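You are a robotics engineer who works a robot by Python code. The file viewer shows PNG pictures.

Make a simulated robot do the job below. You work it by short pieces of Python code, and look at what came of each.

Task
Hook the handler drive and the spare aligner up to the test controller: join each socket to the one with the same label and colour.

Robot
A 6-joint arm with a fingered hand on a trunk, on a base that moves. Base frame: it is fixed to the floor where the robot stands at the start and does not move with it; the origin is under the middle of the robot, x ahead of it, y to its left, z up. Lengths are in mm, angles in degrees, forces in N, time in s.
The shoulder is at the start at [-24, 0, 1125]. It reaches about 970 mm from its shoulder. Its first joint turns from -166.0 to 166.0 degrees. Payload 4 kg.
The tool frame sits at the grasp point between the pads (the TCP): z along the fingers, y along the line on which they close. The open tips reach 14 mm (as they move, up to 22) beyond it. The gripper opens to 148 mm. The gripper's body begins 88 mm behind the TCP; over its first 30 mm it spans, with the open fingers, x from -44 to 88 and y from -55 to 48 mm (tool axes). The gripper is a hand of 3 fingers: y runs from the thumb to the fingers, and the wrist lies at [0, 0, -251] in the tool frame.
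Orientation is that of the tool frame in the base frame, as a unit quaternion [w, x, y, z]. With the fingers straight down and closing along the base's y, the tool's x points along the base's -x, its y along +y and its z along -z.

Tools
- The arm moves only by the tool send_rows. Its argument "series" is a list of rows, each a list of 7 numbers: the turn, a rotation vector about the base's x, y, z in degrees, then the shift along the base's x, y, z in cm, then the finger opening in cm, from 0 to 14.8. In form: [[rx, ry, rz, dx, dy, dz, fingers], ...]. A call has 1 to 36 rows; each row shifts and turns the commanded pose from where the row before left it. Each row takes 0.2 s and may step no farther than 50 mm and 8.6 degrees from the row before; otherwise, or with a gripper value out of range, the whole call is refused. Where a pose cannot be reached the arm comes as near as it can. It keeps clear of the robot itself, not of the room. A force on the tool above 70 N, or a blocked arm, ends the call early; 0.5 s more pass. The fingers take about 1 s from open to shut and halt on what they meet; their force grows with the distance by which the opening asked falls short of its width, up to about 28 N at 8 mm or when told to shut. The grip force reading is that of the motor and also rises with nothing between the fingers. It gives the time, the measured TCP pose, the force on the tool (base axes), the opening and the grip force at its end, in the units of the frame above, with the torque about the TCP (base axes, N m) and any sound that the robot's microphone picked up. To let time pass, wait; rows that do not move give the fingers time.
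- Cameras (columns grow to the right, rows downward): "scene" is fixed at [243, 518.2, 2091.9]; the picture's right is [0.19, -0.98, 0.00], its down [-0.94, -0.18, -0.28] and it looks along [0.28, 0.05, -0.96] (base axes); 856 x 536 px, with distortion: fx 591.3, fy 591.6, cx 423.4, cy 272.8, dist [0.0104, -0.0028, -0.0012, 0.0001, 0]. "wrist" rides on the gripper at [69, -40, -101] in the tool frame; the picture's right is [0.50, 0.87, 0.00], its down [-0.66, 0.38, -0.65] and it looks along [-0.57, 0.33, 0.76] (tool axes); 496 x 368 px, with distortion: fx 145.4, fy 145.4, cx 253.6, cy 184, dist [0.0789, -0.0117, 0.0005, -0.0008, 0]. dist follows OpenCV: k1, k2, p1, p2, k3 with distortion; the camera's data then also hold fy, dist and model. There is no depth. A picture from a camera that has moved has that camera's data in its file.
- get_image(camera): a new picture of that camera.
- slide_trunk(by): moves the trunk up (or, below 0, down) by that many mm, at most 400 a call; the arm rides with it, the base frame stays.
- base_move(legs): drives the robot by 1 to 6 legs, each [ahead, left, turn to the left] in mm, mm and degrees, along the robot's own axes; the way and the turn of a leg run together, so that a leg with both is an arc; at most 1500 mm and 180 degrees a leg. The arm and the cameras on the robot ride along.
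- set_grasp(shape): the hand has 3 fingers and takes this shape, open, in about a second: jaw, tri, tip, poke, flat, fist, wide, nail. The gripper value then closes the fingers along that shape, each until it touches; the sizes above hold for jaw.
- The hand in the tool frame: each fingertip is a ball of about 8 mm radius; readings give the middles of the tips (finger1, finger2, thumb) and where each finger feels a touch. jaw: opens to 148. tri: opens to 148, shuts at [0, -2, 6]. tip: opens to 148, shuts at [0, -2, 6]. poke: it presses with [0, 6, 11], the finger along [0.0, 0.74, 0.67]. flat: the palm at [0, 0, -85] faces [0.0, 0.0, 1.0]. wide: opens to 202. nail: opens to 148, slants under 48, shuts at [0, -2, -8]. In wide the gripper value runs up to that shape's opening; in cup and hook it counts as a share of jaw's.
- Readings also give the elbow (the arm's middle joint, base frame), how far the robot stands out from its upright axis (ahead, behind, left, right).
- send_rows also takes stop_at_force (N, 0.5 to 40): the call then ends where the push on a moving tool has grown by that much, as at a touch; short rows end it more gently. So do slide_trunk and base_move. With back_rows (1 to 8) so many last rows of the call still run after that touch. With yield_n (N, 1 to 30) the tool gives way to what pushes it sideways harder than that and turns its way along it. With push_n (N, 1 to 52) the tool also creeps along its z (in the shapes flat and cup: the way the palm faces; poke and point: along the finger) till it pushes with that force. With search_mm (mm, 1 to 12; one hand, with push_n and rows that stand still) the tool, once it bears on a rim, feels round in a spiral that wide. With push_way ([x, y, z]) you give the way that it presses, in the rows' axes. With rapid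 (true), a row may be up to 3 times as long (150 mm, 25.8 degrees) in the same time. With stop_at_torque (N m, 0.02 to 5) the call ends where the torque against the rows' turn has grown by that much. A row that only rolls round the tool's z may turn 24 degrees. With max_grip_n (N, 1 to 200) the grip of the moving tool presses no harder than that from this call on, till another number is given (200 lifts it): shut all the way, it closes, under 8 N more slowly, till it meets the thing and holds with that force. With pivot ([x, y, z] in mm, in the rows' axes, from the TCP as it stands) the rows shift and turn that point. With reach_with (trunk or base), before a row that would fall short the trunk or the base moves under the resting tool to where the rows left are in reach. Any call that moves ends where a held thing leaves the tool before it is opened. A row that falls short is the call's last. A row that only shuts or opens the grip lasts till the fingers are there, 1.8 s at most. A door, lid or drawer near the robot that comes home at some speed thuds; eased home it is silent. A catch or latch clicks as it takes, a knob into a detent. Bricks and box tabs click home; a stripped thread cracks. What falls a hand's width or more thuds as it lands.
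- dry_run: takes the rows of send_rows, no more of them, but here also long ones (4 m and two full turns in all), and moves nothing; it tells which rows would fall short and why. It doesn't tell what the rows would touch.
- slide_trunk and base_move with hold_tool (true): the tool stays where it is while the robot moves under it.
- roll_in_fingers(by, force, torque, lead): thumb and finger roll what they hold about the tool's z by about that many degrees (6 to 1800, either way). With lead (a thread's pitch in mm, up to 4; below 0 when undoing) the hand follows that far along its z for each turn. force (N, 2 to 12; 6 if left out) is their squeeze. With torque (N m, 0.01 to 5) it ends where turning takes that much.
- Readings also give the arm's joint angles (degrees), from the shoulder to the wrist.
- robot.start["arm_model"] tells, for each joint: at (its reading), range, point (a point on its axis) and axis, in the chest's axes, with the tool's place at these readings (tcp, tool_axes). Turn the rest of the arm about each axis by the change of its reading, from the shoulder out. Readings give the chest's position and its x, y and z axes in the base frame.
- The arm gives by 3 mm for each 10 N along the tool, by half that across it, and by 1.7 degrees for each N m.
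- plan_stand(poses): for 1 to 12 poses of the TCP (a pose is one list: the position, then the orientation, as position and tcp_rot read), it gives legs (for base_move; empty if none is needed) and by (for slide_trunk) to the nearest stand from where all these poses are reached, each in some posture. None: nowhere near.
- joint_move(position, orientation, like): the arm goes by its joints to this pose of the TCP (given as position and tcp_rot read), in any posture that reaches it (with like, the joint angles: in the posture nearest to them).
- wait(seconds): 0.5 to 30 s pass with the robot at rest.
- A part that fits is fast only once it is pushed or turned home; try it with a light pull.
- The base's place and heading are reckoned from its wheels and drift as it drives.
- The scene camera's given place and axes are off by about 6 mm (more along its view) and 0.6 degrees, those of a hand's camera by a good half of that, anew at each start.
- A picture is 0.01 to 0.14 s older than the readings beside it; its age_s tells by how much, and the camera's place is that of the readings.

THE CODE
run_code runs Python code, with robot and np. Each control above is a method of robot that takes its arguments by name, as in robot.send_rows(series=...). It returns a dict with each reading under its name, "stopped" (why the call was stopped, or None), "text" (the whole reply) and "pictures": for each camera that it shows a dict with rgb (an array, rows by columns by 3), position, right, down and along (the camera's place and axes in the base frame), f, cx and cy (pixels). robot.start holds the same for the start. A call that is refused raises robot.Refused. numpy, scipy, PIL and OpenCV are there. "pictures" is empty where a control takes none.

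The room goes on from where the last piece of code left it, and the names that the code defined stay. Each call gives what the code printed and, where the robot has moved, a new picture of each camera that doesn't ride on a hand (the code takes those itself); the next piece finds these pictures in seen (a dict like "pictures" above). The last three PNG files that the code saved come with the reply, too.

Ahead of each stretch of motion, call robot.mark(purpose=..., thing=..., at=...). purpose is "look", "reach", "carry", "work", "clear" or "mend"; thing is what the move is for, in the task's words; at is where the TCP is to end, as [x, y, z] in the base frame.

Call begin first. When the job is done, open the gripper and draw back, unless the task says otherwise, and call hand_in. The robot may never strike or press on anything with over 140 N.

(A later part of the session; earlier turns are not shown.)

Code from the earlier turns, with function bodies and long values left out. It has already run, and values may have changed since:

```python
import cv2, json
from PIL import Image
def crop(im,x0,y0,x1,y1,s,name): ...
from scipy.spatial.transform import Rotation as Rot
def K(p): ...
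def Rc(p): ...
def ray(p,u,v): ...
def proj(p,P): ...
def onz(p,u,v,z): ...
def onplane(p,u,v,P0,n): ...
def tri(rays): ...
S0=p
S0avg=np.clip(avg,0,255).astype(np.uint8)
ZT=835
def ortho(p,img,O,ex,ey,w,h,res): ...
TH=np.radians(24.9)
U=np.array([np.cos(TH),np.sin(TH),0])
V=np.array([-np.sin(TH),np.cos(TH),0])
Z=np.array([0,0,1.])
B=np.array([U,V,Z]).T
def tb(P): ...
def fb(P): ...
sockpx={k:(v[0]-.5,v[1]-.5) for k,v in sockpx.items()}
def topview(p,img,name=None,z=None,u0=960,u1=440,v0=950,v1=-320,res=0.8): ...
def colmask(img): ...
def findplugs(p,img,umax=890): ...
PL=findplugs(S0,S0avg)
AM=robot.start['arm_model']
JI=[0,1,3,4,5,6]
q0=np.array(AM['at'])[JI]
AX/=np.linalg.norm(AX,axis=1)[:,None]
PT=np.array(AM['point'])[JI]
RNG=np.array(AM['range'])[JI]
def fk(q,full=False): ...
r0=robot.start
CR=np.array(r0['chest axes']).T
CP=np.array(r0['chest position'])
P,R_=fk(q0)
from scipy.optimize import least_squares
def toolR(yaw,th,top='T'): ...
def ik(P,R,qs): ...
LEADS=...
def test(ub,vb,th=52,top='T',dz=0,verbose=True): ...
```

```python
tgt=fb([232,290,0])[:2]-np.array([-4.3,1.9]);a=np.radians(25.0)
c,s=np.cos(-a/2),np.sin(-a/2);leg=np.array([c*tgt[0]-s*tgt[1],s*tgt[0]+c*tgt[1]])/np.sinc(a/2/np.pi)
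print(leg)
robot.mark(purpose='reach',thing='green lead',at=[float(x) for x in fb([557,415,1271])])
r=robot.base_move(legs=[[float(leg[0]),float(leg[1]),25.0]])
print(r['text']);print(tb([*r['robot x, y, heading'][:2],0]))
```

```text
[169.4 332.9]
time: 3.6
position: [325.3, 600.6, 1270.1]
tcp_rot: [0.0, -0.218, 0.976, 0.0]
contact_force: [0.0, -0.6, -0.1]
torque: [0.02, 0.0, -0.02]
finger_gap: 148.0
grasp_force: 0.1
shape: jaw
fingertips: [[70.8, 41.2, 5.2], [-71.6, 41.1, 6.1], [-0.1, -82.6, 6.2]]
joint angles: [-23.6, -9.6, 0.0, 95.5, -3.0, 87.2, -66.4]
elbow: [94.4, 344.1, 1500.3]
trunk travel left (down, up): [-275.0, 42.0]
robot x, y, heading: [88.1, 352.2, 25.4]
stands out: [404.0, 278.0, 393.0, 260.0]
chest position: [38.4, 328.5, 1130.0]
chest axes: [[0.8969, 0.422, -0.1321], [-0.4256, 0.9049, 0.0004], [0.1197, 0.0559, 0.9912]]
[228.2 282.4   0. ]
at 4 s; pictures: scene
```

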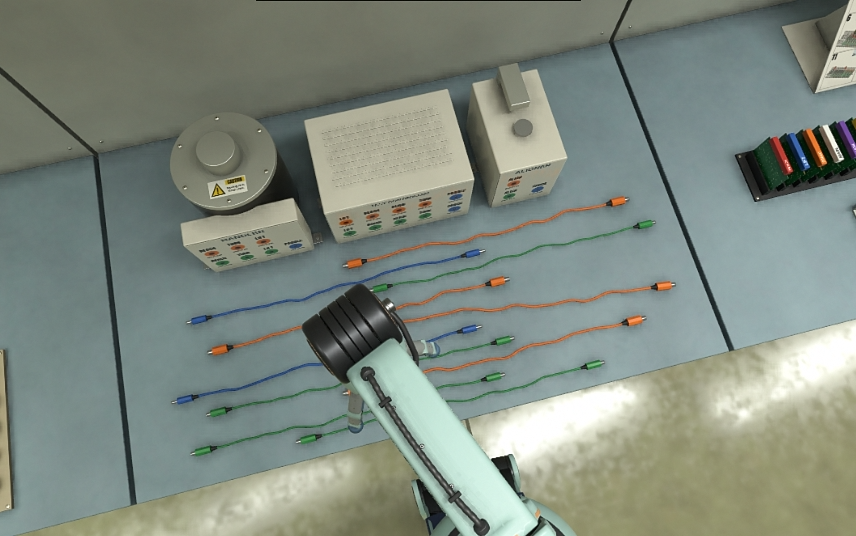

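```python
from scipy.interpolate import PchipInterpolator
LOG=[];cur=r
def q2R(q): return Rot.from_quat([q[1],q[2],q[3],q[0]]).as_matrix()
def R2q(R): x=Rot.from_matrix(R).as_quat(); return [float(x[3]),float(x[0]),float(x[1]),float(x[2])]
def pose(r=None):
    r=r or cur; return tb(r['position']),B.T@q2R(r['tcp_rot'])
def show(r):
    P,R=pose(r)
    ex={k:v for k,v in r.items() if k not in('text','pictures','time','position','tcp_rot','contact_force','torque','finger_gap','grasp_force','shape','fingertips','joint angles','elbow','trunk travel left (down, up)','robot x, y, heading','stands out','chest position','chest axes','stopped')}
    print('t',r['time'],'P',P,'F',tb(r['contact_force']),'T',np.round(tb(r['torque']),2).tolist(),'gap',r['finger_gap'],'gf',r['grasp_force'],'stop',r['stopped'],'\n  tips',r['fingertips'],'q',r['joint angles'],ex)
def snap(name=None,s=2.5,keep=True):
    p=robot.get_image(camera='wrist')['pictures']['wrist'];p['state']=cur
    if keep: LOG.append(p)
    if name: crop(p['rgb'],0,0,496,368,s,name)
    return p
def chest():
    return B.T@np.array(cur['chest axes']).T,tb(cur['chest position'])
def ikb(P,R,qs):
    cr,cp=chest();return ik(cr.T@(np.array(P)-cp),cr.T@R,np.array(qs,float))
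def fkb(q):
    cr,cp=chest();p,r_=fk(q);return cr@p+cp,cr@r_
W1=(np.array([790,190,985.]),toolR(0,55,'F'))
q,e=ikb(*W1,[12,30,110,0,-35,60]);print(q,e)
q2,e=ikb([785,-215,900],toolR(-90,50,'F'),q);print(q2,e)
q3,e=ikb([880,56,885],toolR(0,50,'F'),q);print(q3,e)
qa=np.array(cur['joint angles'])[JI]
for t in np.linspace(0,1,9): print(fkb(qa+(q-qa)*t)[0])
snap('w.png',2)
```

```text
[ 13.9  22.7 126.5 -22.5 -33.2  72.8] 1.5519105314308364e-13
[ 27.8  59.9  60.5 117.4 -46.2 -13.4] 1.6857278308219753e-13
[ 25.   46.1  95.5 -52.8 -26.3  95.9] 1.733815119737405e-12
[ 547.8  410.6 1271.3]
[ 613.6  395.3 1221.7]
[ 671.   370.4 1175. ]
[ 718.2  339.5 1131.8]
[ 754.4  306.  1092.5]
[ 779.2  272.5 1057.5]
[ 792.9  241.3 1027.4]
[ 796.2  213.7 1002.9]
[790.  190.1 985. ]
at 4 s; pictures: w.png
```

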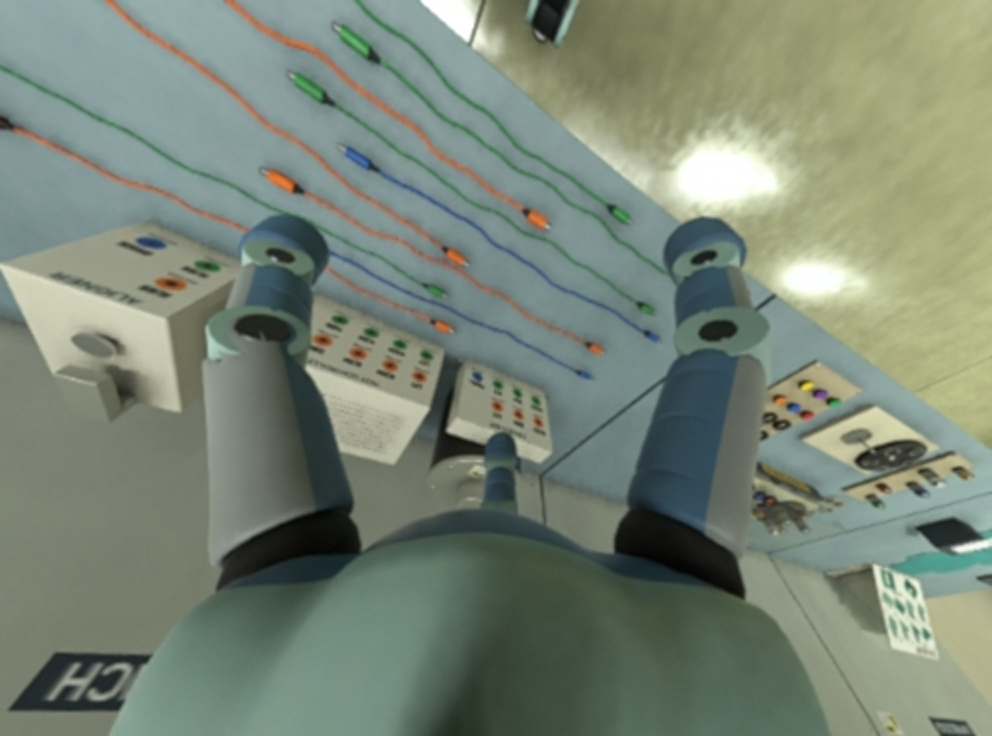

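```python
W1=(np.array([775,170,985.]),toolR(0,58,'F'))
q,e=ikb(*W1,[12,30,110,0,-35,60]);print(q,e)
robot.mark(purpose='reach',thing='green lead',at=[float(x) for x in fb(W1[0])])
like=[float(x) for x in [q[0],q[1],0,q[2],q[3],q[4],q[5]]]
cur=robot.joint_move(position=[float(x) for x in fb(W1[0])],orientation=R2q(B@W1[1]),like=like)
show(cur);p=snap('w.png',3)
```

```text
[ 17.7  23.2 129.5 -25.  -40.   72.3] 2.0882798654994756e-12
t 6.7 P [775.1 169.3 984.6] F [-0.6  0.2 -0.2] T [0.0, 0.0, -0.01] gap 148.0 gf 0.1 stop None 
  tips [[70.8, 41.2, 5.2], [-71.6, 41.1, 6.1], [-0.1, -82.6, 6.2]] q [17.6, 23.2, 0.0, 129.5, -25.0, -40.1, 72.2] {}
at 7 s; pictures: scene, w.png
```

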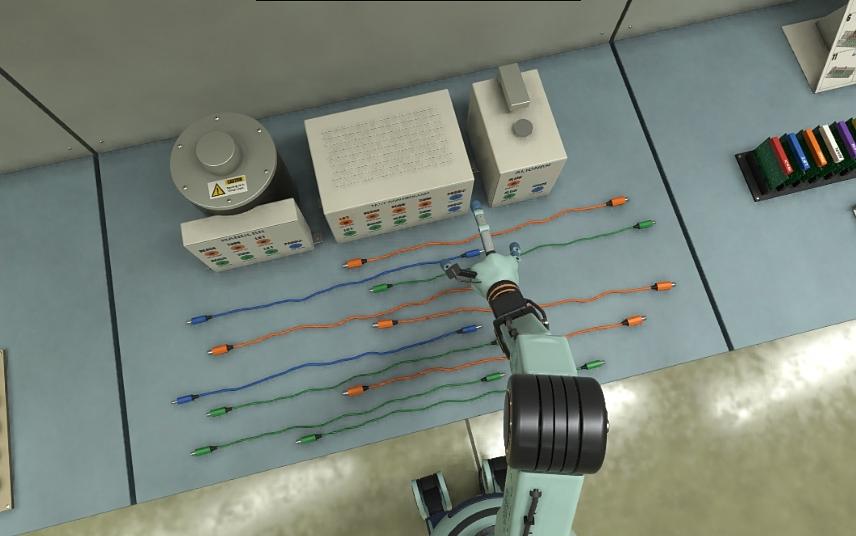

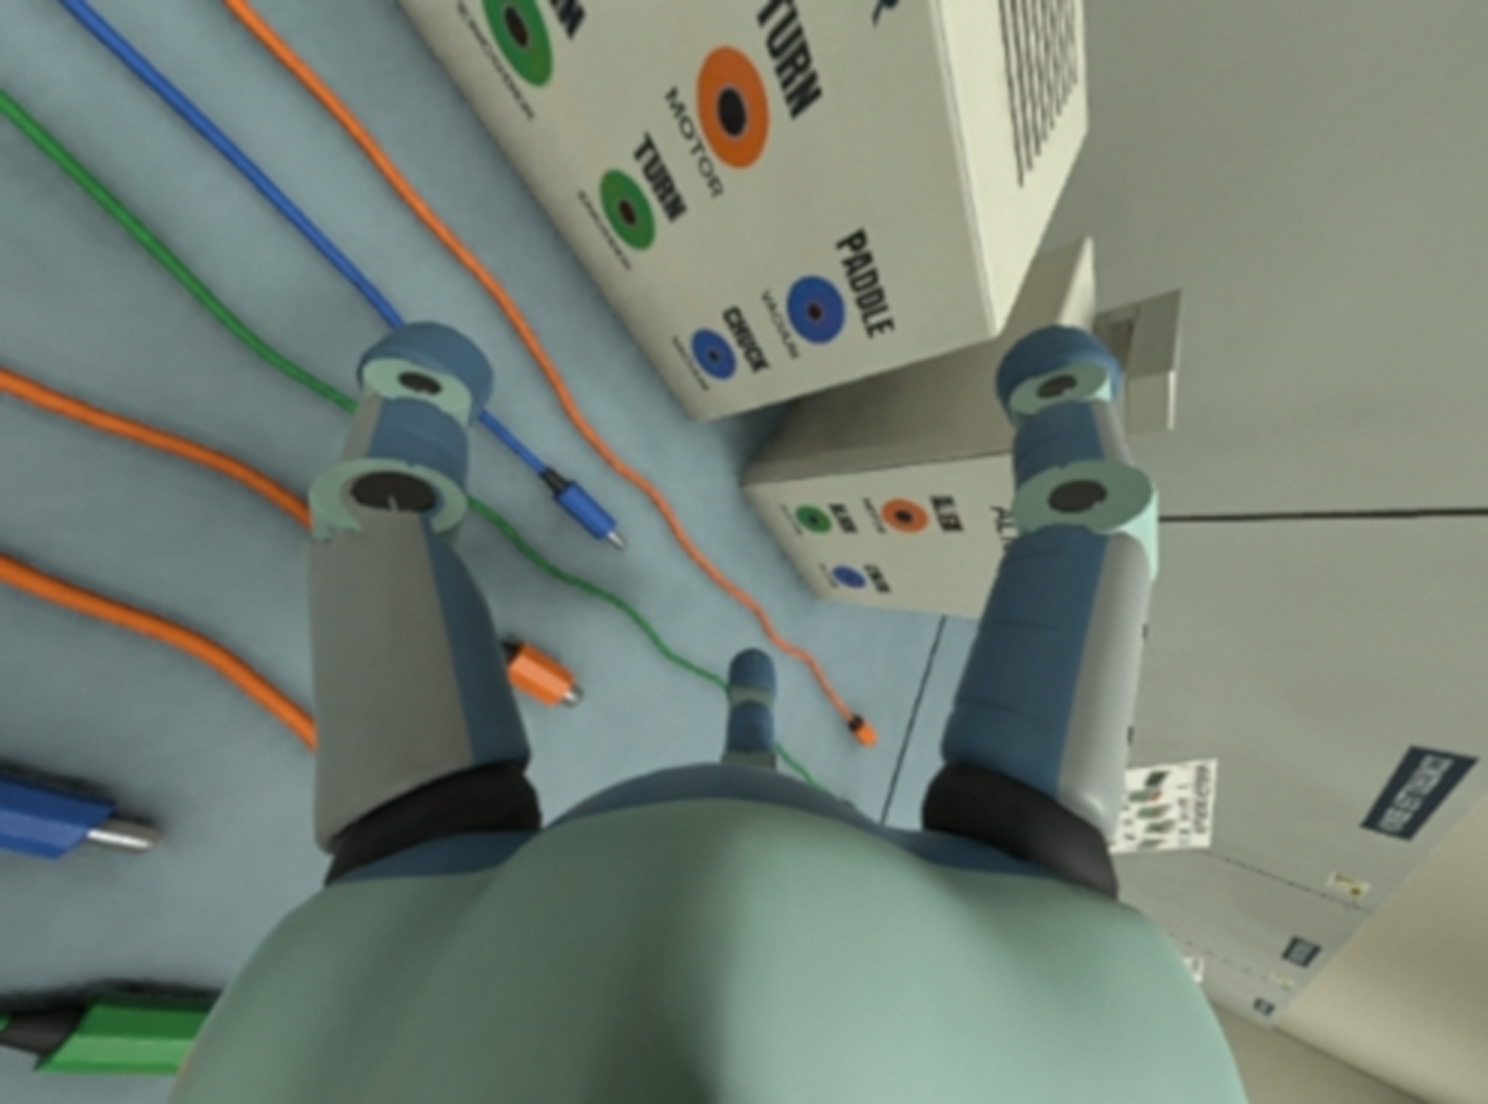

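```python
R00=toolR(0,0,'F')
def e2R(e): return Rot.from_euler('ZXY',[e[0],e[2],-e[1]],degrees=True).as_matrix()@R00   # yaw,tilt,roll
def R2e(R): a=Rot.from_matrix(R@R00.T).as_euler('ZXY',degrees=True); return np.array([a[0],-a[2],a[1]])
print(np.abs(e2R([30,50,0])-toolR(30,50,'F')).max())
GAP=[148.]
def plan(wps,vmax=42,wmax=7.5,start=None,ease=True):
    """wps: (P,(yaw,tilt,roll),gap[,speed factor]) in bench axes"""
    P,R=start or pose();X=[np.r_[P,R2e(R),GAP[0]]];T=[0]
    for w in wps:
        x=np.r_[w[0],(list(w[1])+[0])[:3],w[2]].astype(float);k=w[3] if len(w)>3 else 1
        ang=np.degrees(Rot.from_matrix(e2R(x[3:6])@e2R(X[-1][3:6]).T).magnitude())
        T.append(T[-1]+max(np.linalg.norm(x[:3]-X[-1][:3])/vmax/k,ang/wmax/k,abs(x[6]-X[-1][6])/30,.5));X.append(x)
    X=np.array(X);f=PchipInterpolator(T,X)
    for n in range(int(np.ceil(T[-1]))+(1 if ease else 0),200):
        w=np.ones(n)
        if ease and n>=3: w[0]=.55;w[-1]=.45
        S=f(np.r_[0,np.cumsum(w)]/w.sum()*T[-1]);rows=[];ok=True
        for a,b in zip(S[:-1],S[1:]):
            rv=B@Rot.from_matrix(e2R(b[3:6])@e2R(a[3:6]).T).as_rotvec(degrees=True);d=B@(b[:3]-a[:3])
            if np.linalg.norm(rv)>8.5 or np.linalg.norm(d)>49: ok=False;break
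            rows.append([float(x) for x in [*rv,*(d/10),np.clip(b[6]/10,0,14.8)]])
        if ok: return rows,S
def jsim(S,verbose=True):
    q=np.array(cur['joint angles'])[JI];out=[]
    for s in S[1:]:
        qn,e=ikb(s[:3],e2R(s[3:6]),q)
        if verbose: print(s[:6].round(0),qn.round(0),round(e,1),'step',np.abs(qn-q).max().round(0))
        out.append((np.abs(qn-q).max(),e,abs(qn[4])));q=qn
    out=np.array(out);return out[:,0].max().round(0),out[:,1].max().round(1),out[:,2].min().round(0),q.round(0)
def go(wps,vmax=42,wmax=7.5,quiet=False,ease=True,start=None,**kw):
    global cur
    rows,S=plan(wps,vmax,wmax,start=start,ease=ease)
    for i in range(0,len(rows),36):
        cur=robot.send_rows(series=rows[i:i+36],**kw)
        if cur['stopped']: break
    GAP[0]=S[-1][6]
    if not quiet or cur['stopped']: show(cur)
    return cur
def mark(purpose,thing,P): robot.mark(purpose=purpose,thing=thing,at=[round(float(x),1) for x in fb(P)])
SK={k:tb(onplane(S0,*v,fb([909,0,0]),U)) for k,v in sockpx.items()}
def panelview(p,c,half=25,res=.25,u=None):
    n=int(2*half/res);return ortho(p,p['rgb'],fb([c[0],c[1]+half,c[2]+half]),-V,-Z,n,n,res)
tiles=[]
for k in ['C_TURN_o','C_TURN_g','C_PADDLE_b','C_X_b','A_ALIGN_o','A_ALIGN_g','A_X_b','C_ALIGN_g']:
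    t=panelview(p,SK[k],35,.25);cv2.drawMarker(t,(140,140),(255,255,0),0,20);tiles.append(t)
Image.fromarray(np.vstack([np.hstack(tiles[:4]),np.hstack(tiles[4:])])).save('a.png')
crop(p['rgb'],0,140,250,368,6,'b.png')
rows,S=plan([([785,-80,950],(-45,68),70),([785,-205,890],(-90,48),45)])
print(jsim(S))
```

```text
2.498001805406602e-16
[776. 142. 982.  -4.  60.  -0.] [ 20.  25. 129. -22. -43.  71.] 0.0 step 3.0
[779.  95. 978. -11.  63.  -0.] [ 22.  28. 128. -15. -47.  68.] 0.0 step 7.0
[781.  51. 973. -18.  65.  -0.] [ 24.  31. 125.  -8. -49.  66.] 0.0 step 7.0
[783.  10. 967. -26.  67.  -0.] [ 25.  33. 122.  -0. -49.  64.] 0.0 step 7.0
[784. -27. 961. -33.  67.  -0.] [ 25.  36. 119.   8. -49.  61.] 0.0 step 8.0
[785. -59. 955. -40.  68.  -0.] [ 25.  38. 115.  17. -48.  57.] 0.0 step 9.0
[785. -86. 948. -47.  68.   0.] [ 25.  41. 110.  27. -47.  53.] 0.0 step 10.0
[ 785. -111.  941.  -54.   67.    0.] [ 25.  43. 105.  37. -45.  47.] 0.0 step 11.0
[ 785. -134.  933.  -60.   65.    0.] [ 25.  46.  99.  50. -42.  39.] 0.0 step 12.0
[ 785. -155.  924.  -67.   63.    0.] [ 25.  48.  92.  64. -40.  29.] 0.0 step 14.0
[ 785. -174.  915.  -74.   59.    0.] [ 25.  51.  85.  80. -39.  17.] 0.0 step 16.0
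[ 785. -189.  905.  -81.   55.    0.] [ 26.  54.  76.  97. -40.   3.] 0.0 step 17.0
[ 785. -201.  895.  -87.   50.    0.] [ 27.  58.  66. 113. -43.  -9.] 0.0 step 16.0
[ 785. -205.  890.  -90.   48.    0.] [ 27.  60.  61. 120. -46. -14.] 0.0 step 7.0
(np.float64(17.0), np.float64(0.0), np.float64(39.0), array([ 27.,  60.,  61., 120., -46., -14.]))
at 7 s; pictures: a.png, b.png
```

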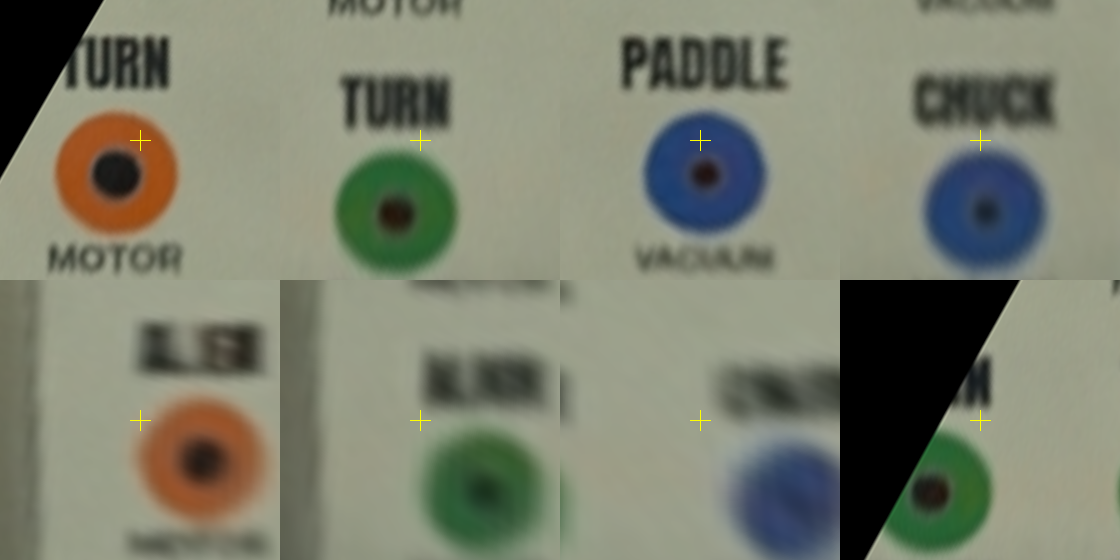

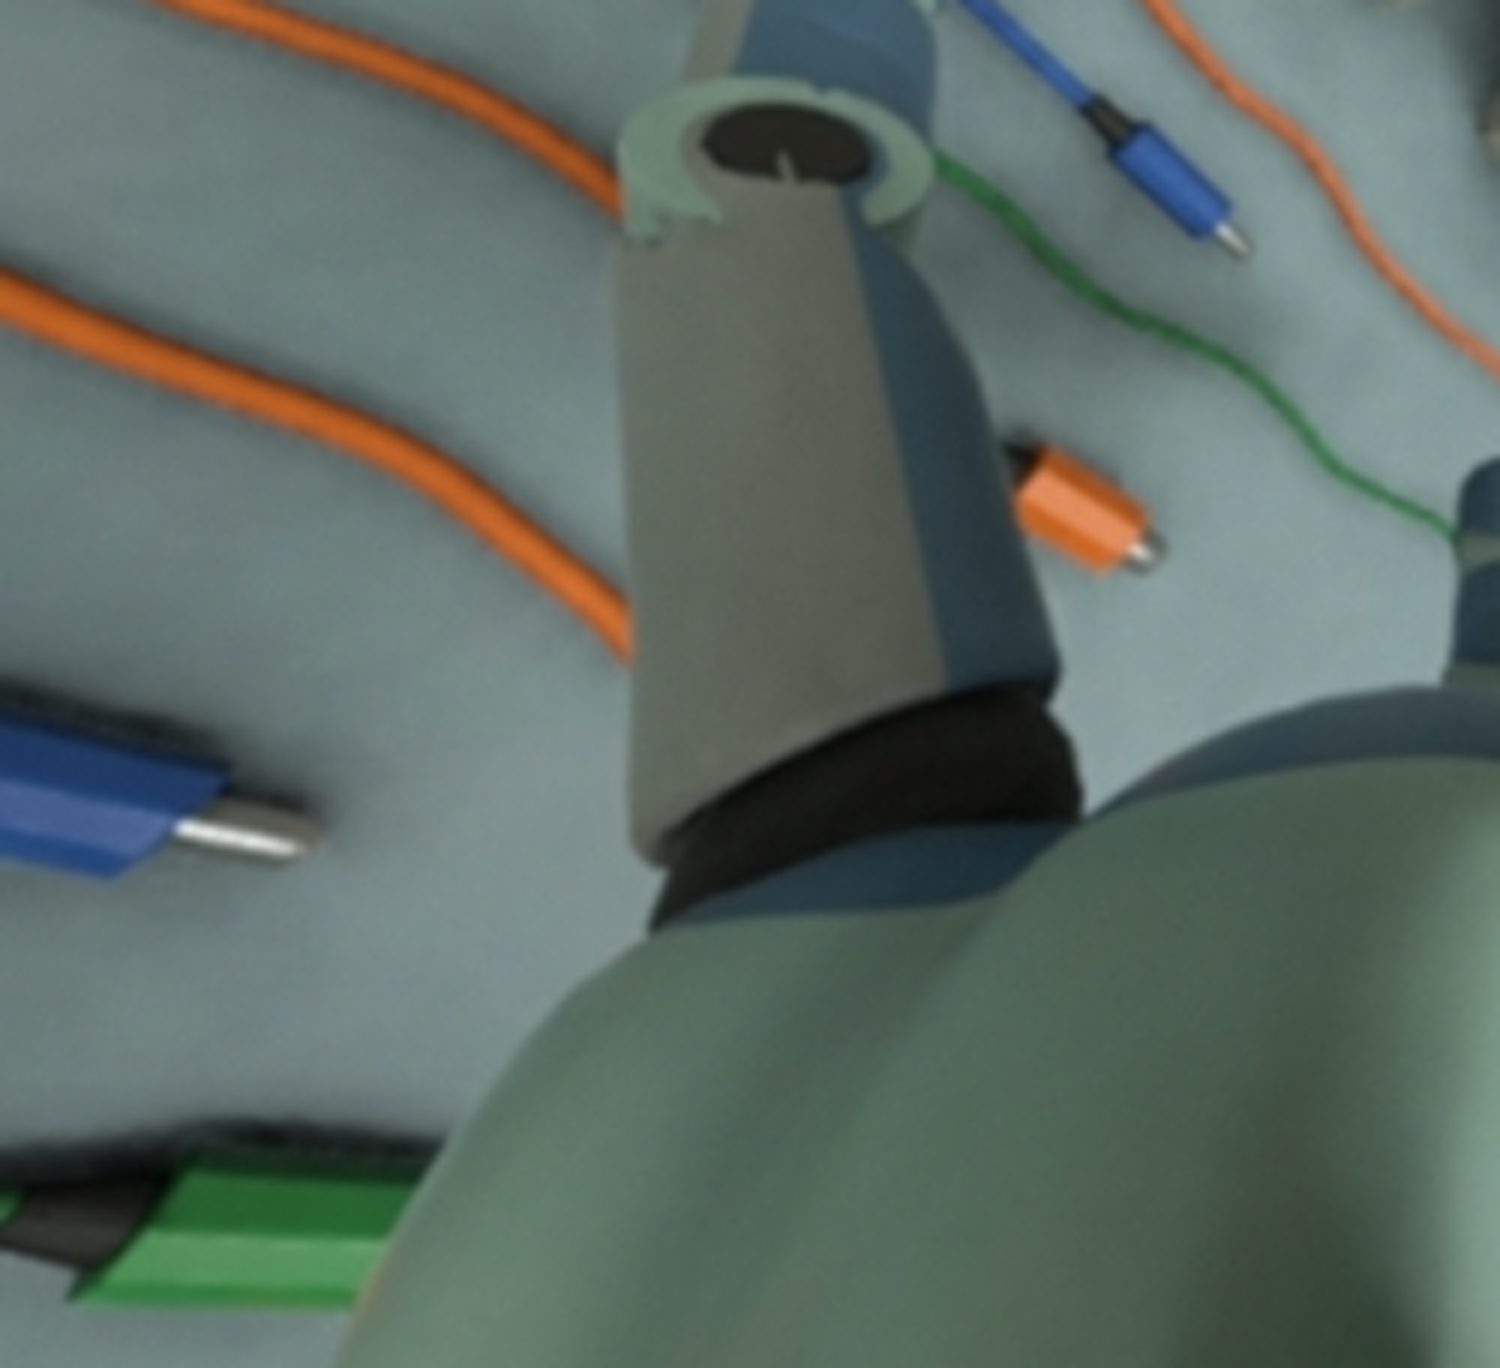

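```python
def chroma(img,c):
    f=img.astype(np.float32)+1;s=f.sum(2);r_,g_,b_=f[...,0]/s,f[...,1]/s,f[...,2]/s
    return {'o':r_-g_,'g':g_-(r_+b_)/2-0.0,'b':b_-r_}[c]
from scipy.ndimage import map_coordinates,gaussian_filter,binary_fill_holes
def ringfit(p,k,guess,half=32,dbg=None,Rr=None):
    """ring centre on the plane through guess; returns centre, radius, rms, share of the rim seen, pixel"""
    c=k[-1];res=.25;t=panelview(p,guess,half,res);m=colmask(t)[c].astype(np.uint8)
    m=cv2.morphologyEx(m,cv2.MORPH_OPEN,np.ones((15,15),np.uint8));n=t.shape[0]
    ker=np.zeros((121,121),np.float32);cv2.circle(ker,(60,60),58,1,-1);cv2.circle(ker,(60,60),22,0,-1)
    sc=cv2.filter2D(m.astype(np.float32),-1,ker/ker.sum(),borderType=cv2.BORDER_CONSTANT)
    if sc.max()<.25: return None
    cy,cx=np.unravel_index(sc.argmax(),sc.shape);cx=float(cx);cy=float(cy);R=56.
    tf=gaussian_filter(t.astype(np.float32),(1,1,0))
    for it in range(3):
        an=np.linspace(0,2*np.pi,72,endpoint=False);rr=np.arange(R-18,R+12.1,.5)
        pr=np.stack([map_coordinates(tf[...,j],[cy+np.outer(np.sin(an),rr),cx+np.outer(np.cos(an),rr)],order=1,cval=0) for j in range(3)],-1)
        ins=pr[:,:10].mean(1);out=pr[:,-6:].mean(1)
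        okin=colmask(ins[None].astype(np.uint8))[c][0]
        hs=cv2.cvtColor(out[None].astype(np.uint8),cv2.COLOR_RGB2HSV)[0]
        okout=(hs[:,1]<70)&(hs[:,2]>80)&(hs[:,0]>20)&(hs[:,0]<60)
        pts=[]
        for i in np.nonzero(okin&okout)[0]:
            d=out[i]-ins[i];f=(pr[i]-ins[i])@d/(d@d);j=np.nonzero((f[:-1]<.5)&(f[1:]>=.5))[0]
            if len(j): j=j[0];x=rr[j]+.5*(.5-f[j])/(f[j+1]-f[j]);pts.append([cx+x*np.cos(an[i]),cy+x*np.sin(an[i])])
        if len(pts)<14: return None
        pts=np.array(pts)
        s=least_squares(lambda x:np.hypot(pts[:,0]-x[0],pts[:,1]-x[1])-(x[2] if Rr is None else Rr/res),[cx,cy,R],loss='soft_l1',f_scale=.7)
        cx,cy,R=s.x
        if Rr: R=Rr/res
        if not 40<R<80: return None
    C=np.array([guess[0],guess[1]+half-cx*res,guess[2]+half-cy*res])
    if dbg is not None:
        t=t.copy()
        for a in pts: cv2.circle(t,(int(a[0]),int(a[1])),1,(255,255,0),-1)
        cv2.drawMarker(t,(int(cx),int(cy)),(255,255,255),0,10);cv2.putText(t,k,(2,12),0,.45,(255,0,0));dbg.append(t)
    return C,R*res,np.sqrt(np.mean(s.fun**2))*res,len(pts)/72,proj(p,fb(C))[0]
def tile(d,name,nc=6):
    if not d: return
    d=d+[np.zeros_like(d[0])]*(-len(d)%nc);Image.fromarray(np.vstack([np.hstack(d[i:i+nc]) for i in range(0,len(d),nc)])).save(name)
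d=[]
for k in ['C_TURN_o','C_TURN_g','C_PADDLE_b','C_X_b','A_ALIGN_o','A_ALIGN_g','A_X_b','C_ALIGN_g']:
    print(k,ringfit(LOG[1],k,SK[k]+[0,-8*(k[0]=='A'),-12],dbg=d))
tile(d,'a.png',4)
topview(LOG[0],LOG[0]['rgb'],'b.png');topview(LOG[1],LOG[1]['rgb'],'c.png')
```

```text
C_TURN_o (array([909. , 254.2, 943. ]), np.float64(15.153802523734791), np.float64(0.10354928706050195), 1.0, array([243.6,  37. ]))
C_TURN_g (array([909. , 254.3, 869. ]), np.float64(15.110989719596668), np.float64(0.12377292631568104), 1.0, array([208.8,  70.3]))
C_PADDLE_b (array([909. , 180.5, 942.8]), np.float64(15.113075525455614), np.float64(0.11765348208477656), 1.0, array([271.2, 103.4]))
C_X_b (array([909. , 180.6, 868.6]), np.float64(14.999220115755053), np.float64(0.08197780718102768), 0.7638888888888888, array([237.3, 118. ]))
A_ALIGN_o None
A_ALIGN_g (array([909. ,  41.4, 868.7]), np.float64(14.076498464531179), np.float64(0.2273218700020811), 1.0, array([270.7, 172.6]))
A_X_b None
C_ALIGN_g (array([909. , 316.4, 869. ]), np.float64(15.043515020155846), np.float64(0.1434016910490736), 0.625, array([172. ,   8.8]))
at 7 s; pictures: a.png, b.png, c.png
```

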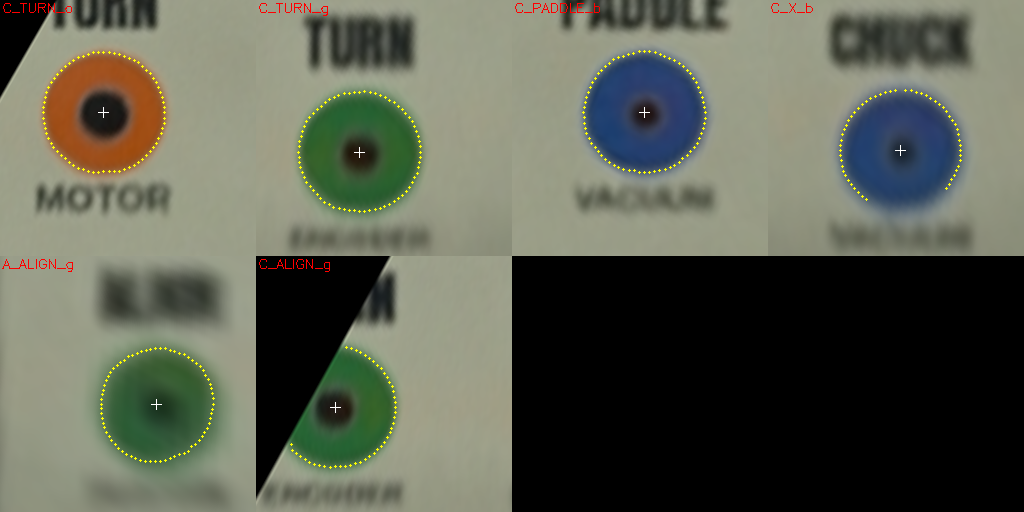

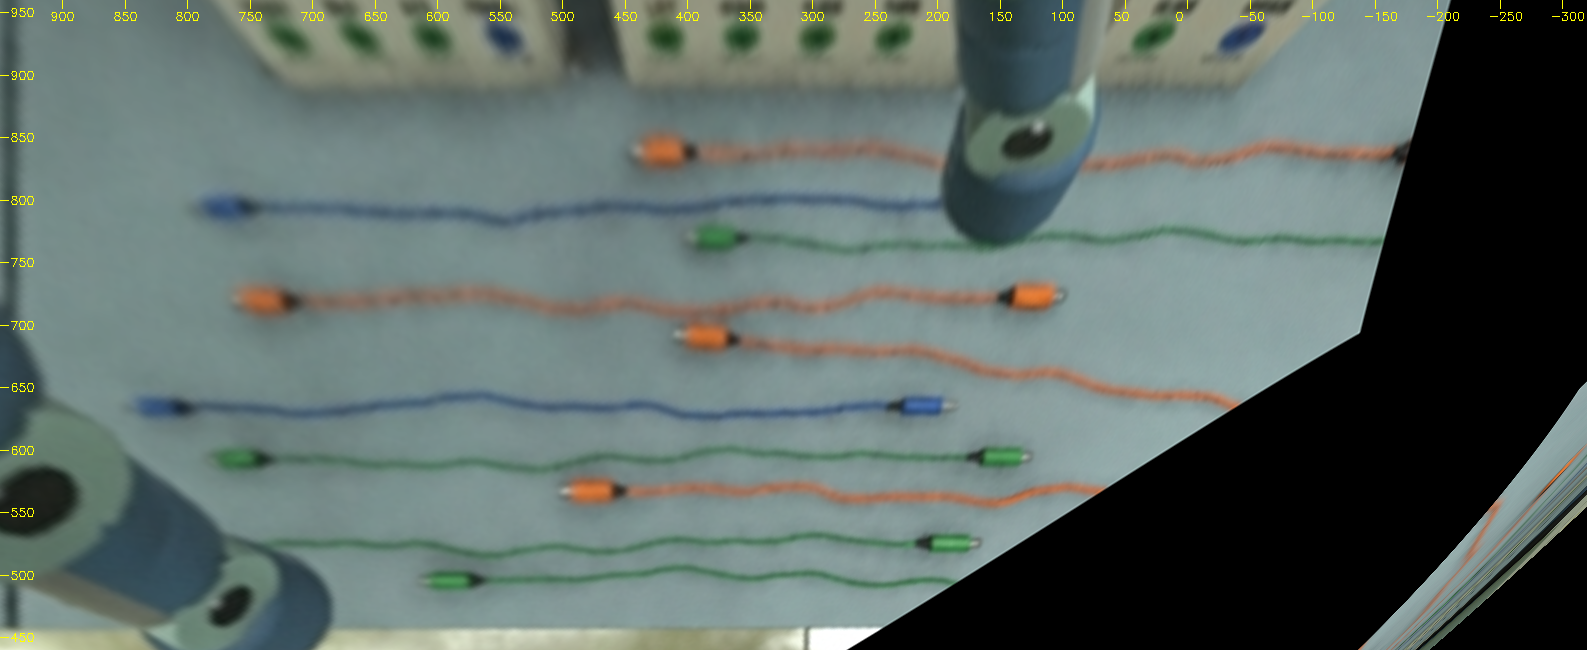

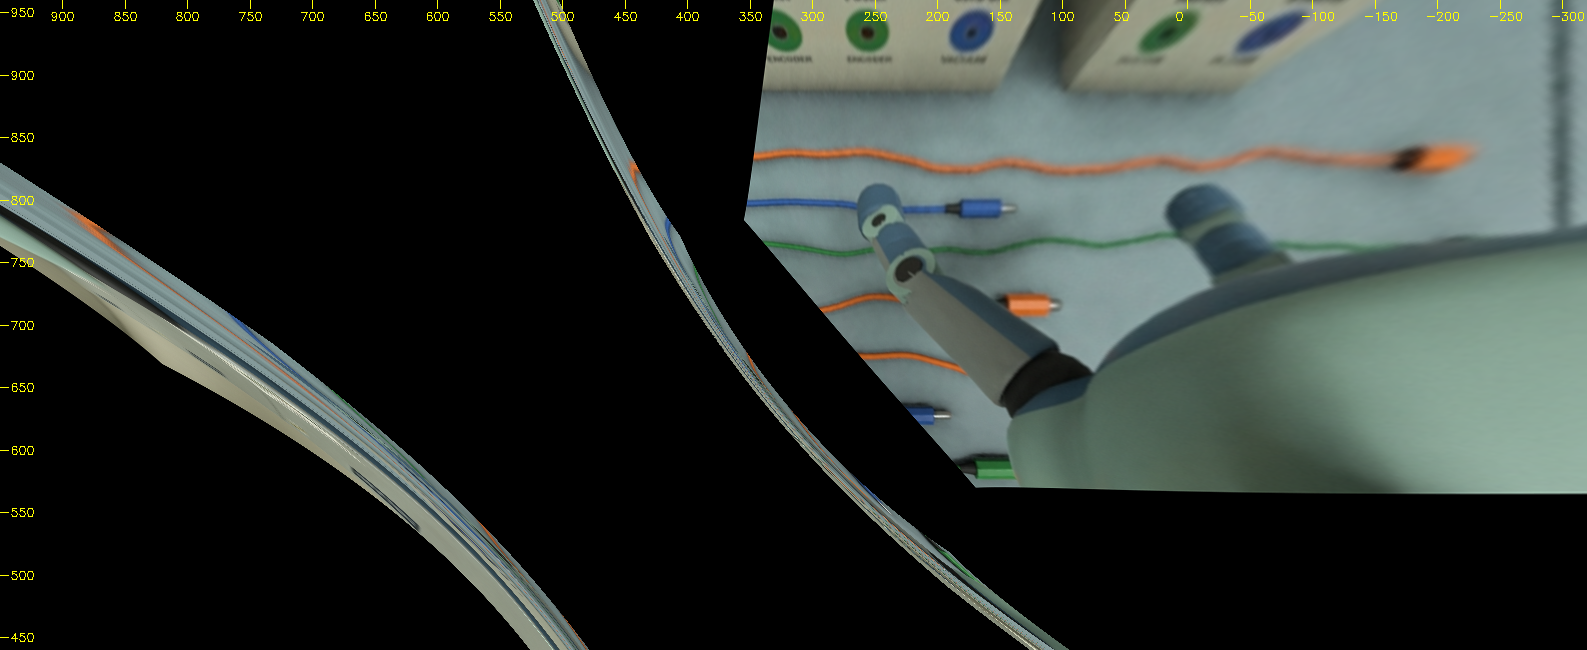

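```python
mark('reach','green lead',[768,-212,885])
go([([772,-10,955],(-30,64),80)]);snap('a.png',2)
print(jsim(plan([([768,-135,925],(-62,62),50),([768,-212,885],(-90,48),36)])[1],False))
go([([768,-135,925],(-62,62),50),([768,-212,885],(-90,48),36)]);p=snap('w.png',3)
```

```text
t 8.4 P [773.1 -10.5 956.2] F [-0.1  0.6  0.3] T [0.02, 0.01, 0.01] gap 82.1 gf 3.2 stop None 
  tips [[41.3, 23.7, 5.3], [-41.2, 24.0, 6.5], [0.0, -50.4, 6.9]] q [25.5, 34.0, 0.0, 121.4, 4.5, -45.9, 62.3] {"joints allow a turn about the tool's z of": [110.0, -230.0]}
(np.float64(16.0), np.float64(0.0), np.float64(38.0), array([ 29.,  58.,  65., 117., -43., -12.]))
t 10.9 P [ 766.6 -209.8  884. ] F [-0.8 -0.2  0.1] T [0.02, -0.04, 0.0] gap 36.1 gf 0.1 stop None 
  tips [[21.3, 11.7, 6.7], [-21.5, 11.3, 6.4], [-0.4, -25.4, 6.3]] q [28.6, 58.4, 0.0, 65.8, 116.8, -43.2, -11.5] {"joints allow a turn about the tool's z of": [180.0, -160.0]}
at 11 s; pictures: scene, a.png, w.png
```

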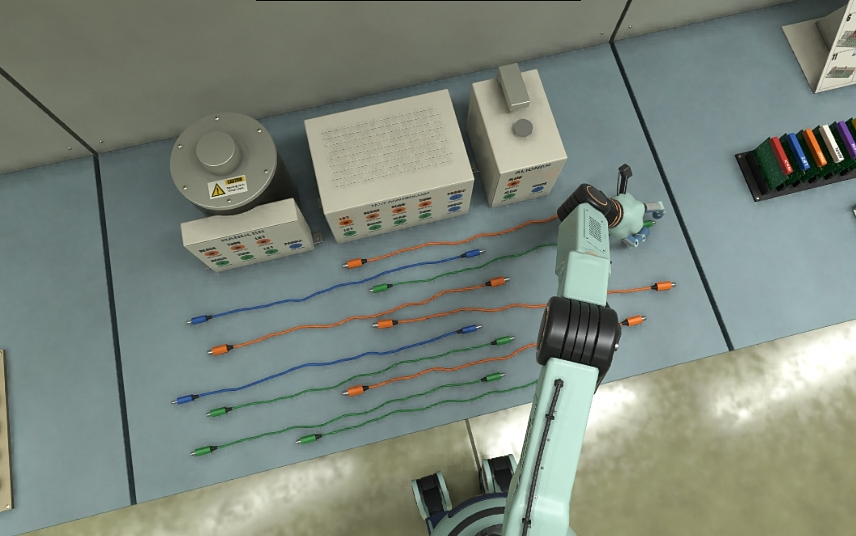

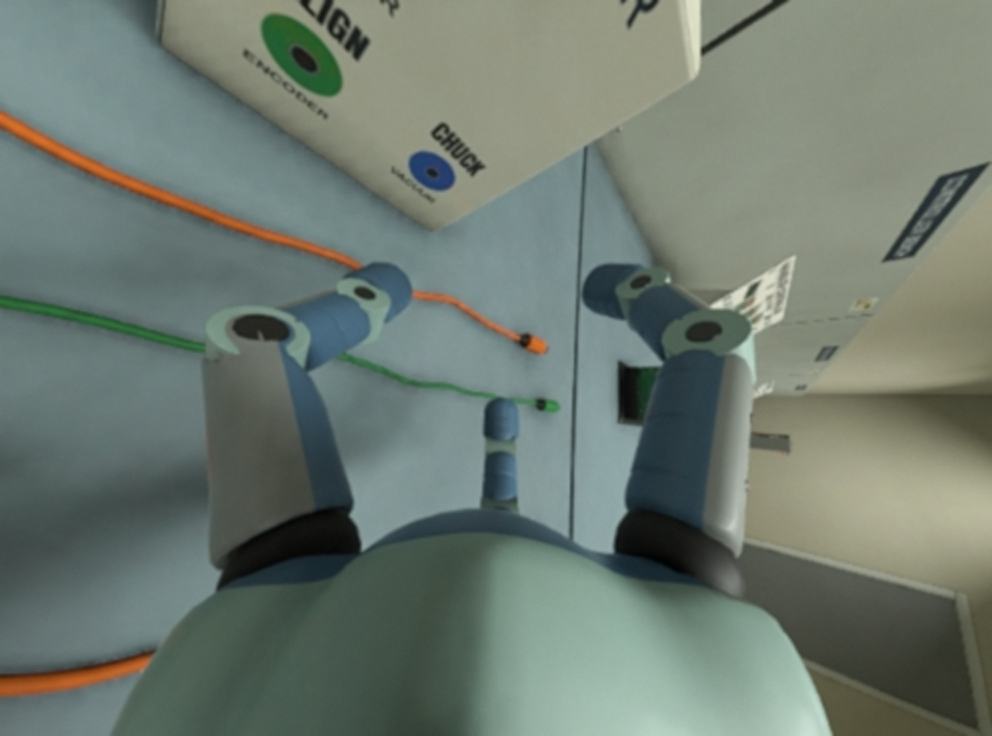

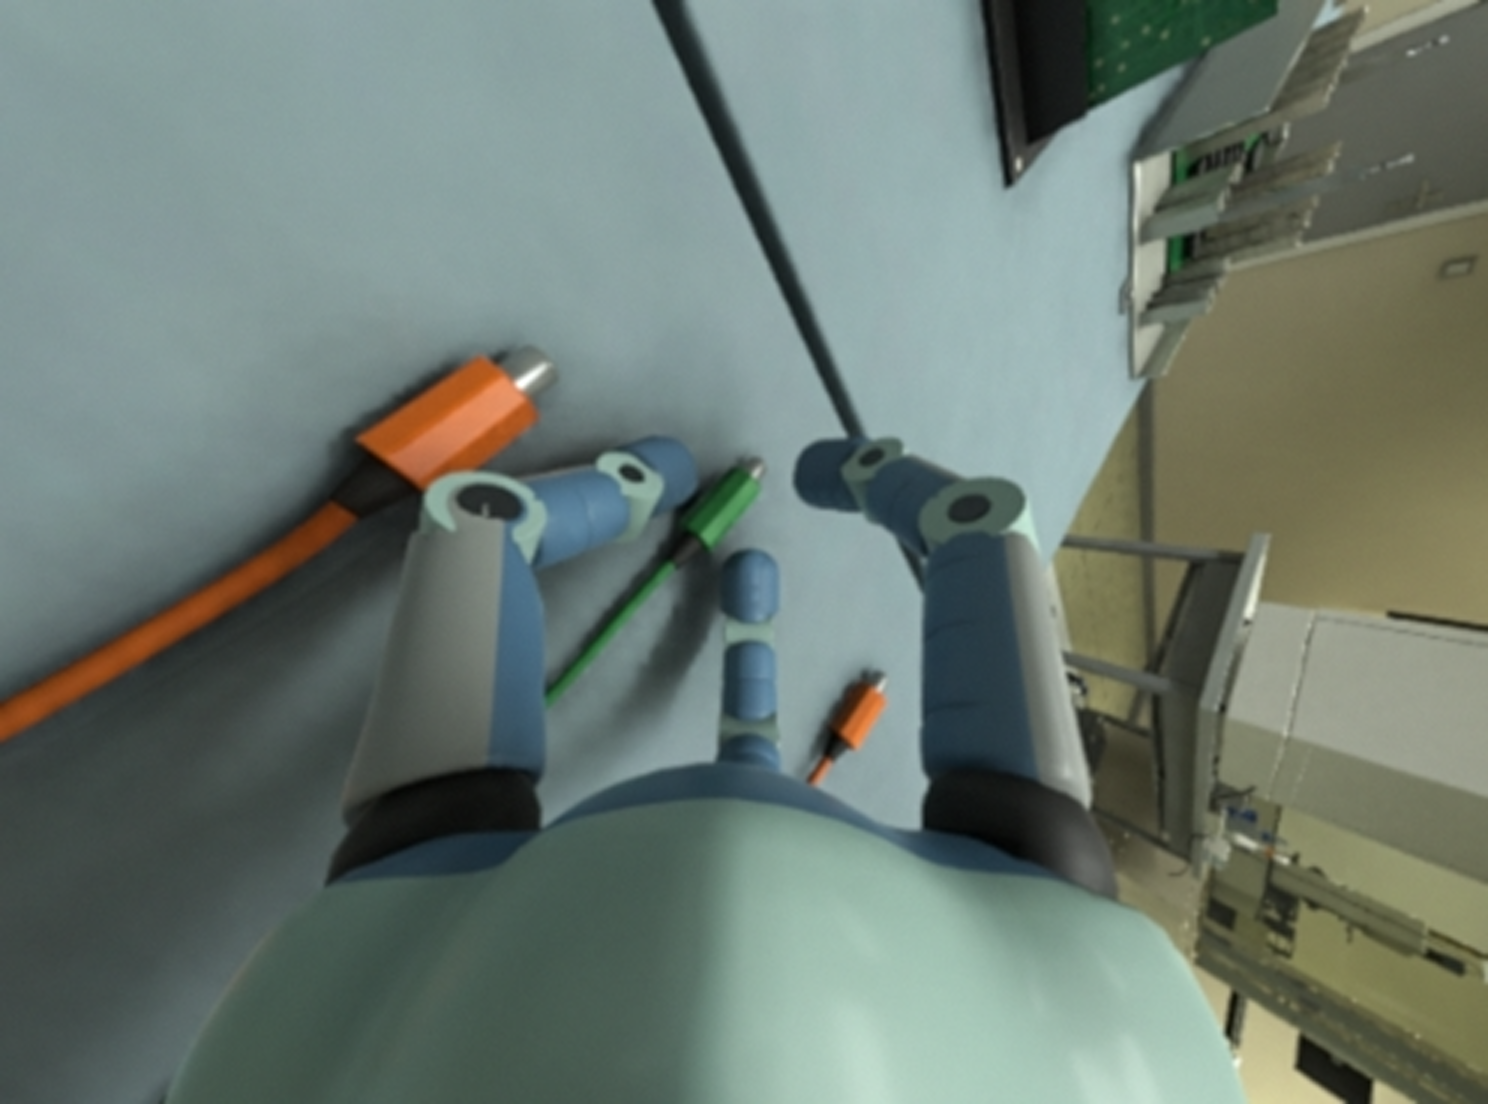

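```python
def camtool(p):
    P,R=np.array(p['state']['position']),q2R(p['state']['tcp_rot'])
    return R.T@(np.array(p['position'])-P),Rc(p)@R
for l in LOG: a,b=camtool(l);print(a,np.round(b,3).tolist())
CT0=np.array([69.,-40,-101]);
rt=np.array([.5,np.sqrt(3)/2,0]);al=np.mean([camtool(l)[1][2] for l in LOG[:2]],0);al-=rt*(al@rt);al/=np.linalg.norm(al);CR0=np.array([rt,np.cross(al,rt),al])
CT0=np.mean([camtool(l)[0] for l in LOG[:2]],0);print(CT0,np.round(CR0,4).tolist())
HE=np.zeros(6)
def tcam(p,he=None):
    he=HE if he is None else he
    R=CR0@Rot.from_rotvec(np.radians(he[3:])).as_matrix().T
    q=dict(p);q.update(position=CT0+he[:3],right=R[0],down=R[1],along=R[2]);return q
def ballpts(p,c,r,n=60):
    d=np.array(c)-p['position'];L=np.linalg.norm(d);d/=L;a=np.cross(d,[.3,.2,1]);a/=np.linalg.norm(a);b=np.cross(d,a)
    an=np.linspace(0,2*np.pi,n,endpoint=False);s=r/L
    return proj(p,p['position']+d*np.sqrt(1-s*s)*L+L*s*(np.outer(np.cos(an),a)+np.outer(np.sin(an),b)))
def zoom(p,x0,y0,x1,y1,s,pts=(),name=None):
    c=cv2.resize(p['rgb'][y0:y1,x0:x1],None,fx=s,fy=s,interpolation=cv2.INTER_CUBIC)
    for a in pts: cv2.circle(c,(int(round((a[0]-x0+.5)*s-.5)),int(round((a[1]-y0+.5)*s-.5))),1,(255,255,0),-1)
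    if name: Image.fromarray(c).save(name)
    return c
for i,nm,box,s in[(3,'a.png',(130,130,360,260),7),(2,'b.png',(90,110,400,270),5),(1,'c.png',(90,90,400,270),5)]:
    t=tcam(LOG[i]);zoom(t,*box,s,np.vstack([ballpts(t,c,8) for c in LOG[i]['state']['fingertips']]),nm)
t=tcam(LOG[3]);n1=np.array([.5,-.866,0]);e1=np.array([.866,.5,0])
for uv in[(967/3,507/3),(873/3,457/3)]:
    P=onplane(t,*uv,n1*9,n1);print(P@e1,P[2])
```

```text
[  70.3  -38.6 -101.7] [[0.501, 0.865, -0.0], [-0.655, 0.38, -0.653], [-0.565, 0.327, 0.757]]
[  68.7  -40.1 -102.9] [[0.5, 0.866, 0.0], [-0.655, 0.378, -0.655], [-0.567, 0.327, 0.756]]
[  67.5  -39.1 -100.7] [[0.5, 0.866, 0.002], [-0.654, 0.379, -0.655], [-0.568, 0.326, 0.756]]
[ 70.  -39.6 -98.5] [[0.5, 0.866, -0.001], [-0.654, 0.377, -0.656], [-0.568, 0.329, 0.755]]
[  69.5  -39.4 -102.3] [[0.5, 0.866, 0.0], [-0.6553, 0.3784, -0.6538], [-0.5662, 0.3269, 0.7567]]
49.89278401202354 -35.030840498190614
37.92870297407596 -4.983075983786819
at 11 s; pictures: a.png, b.png, c.png
```

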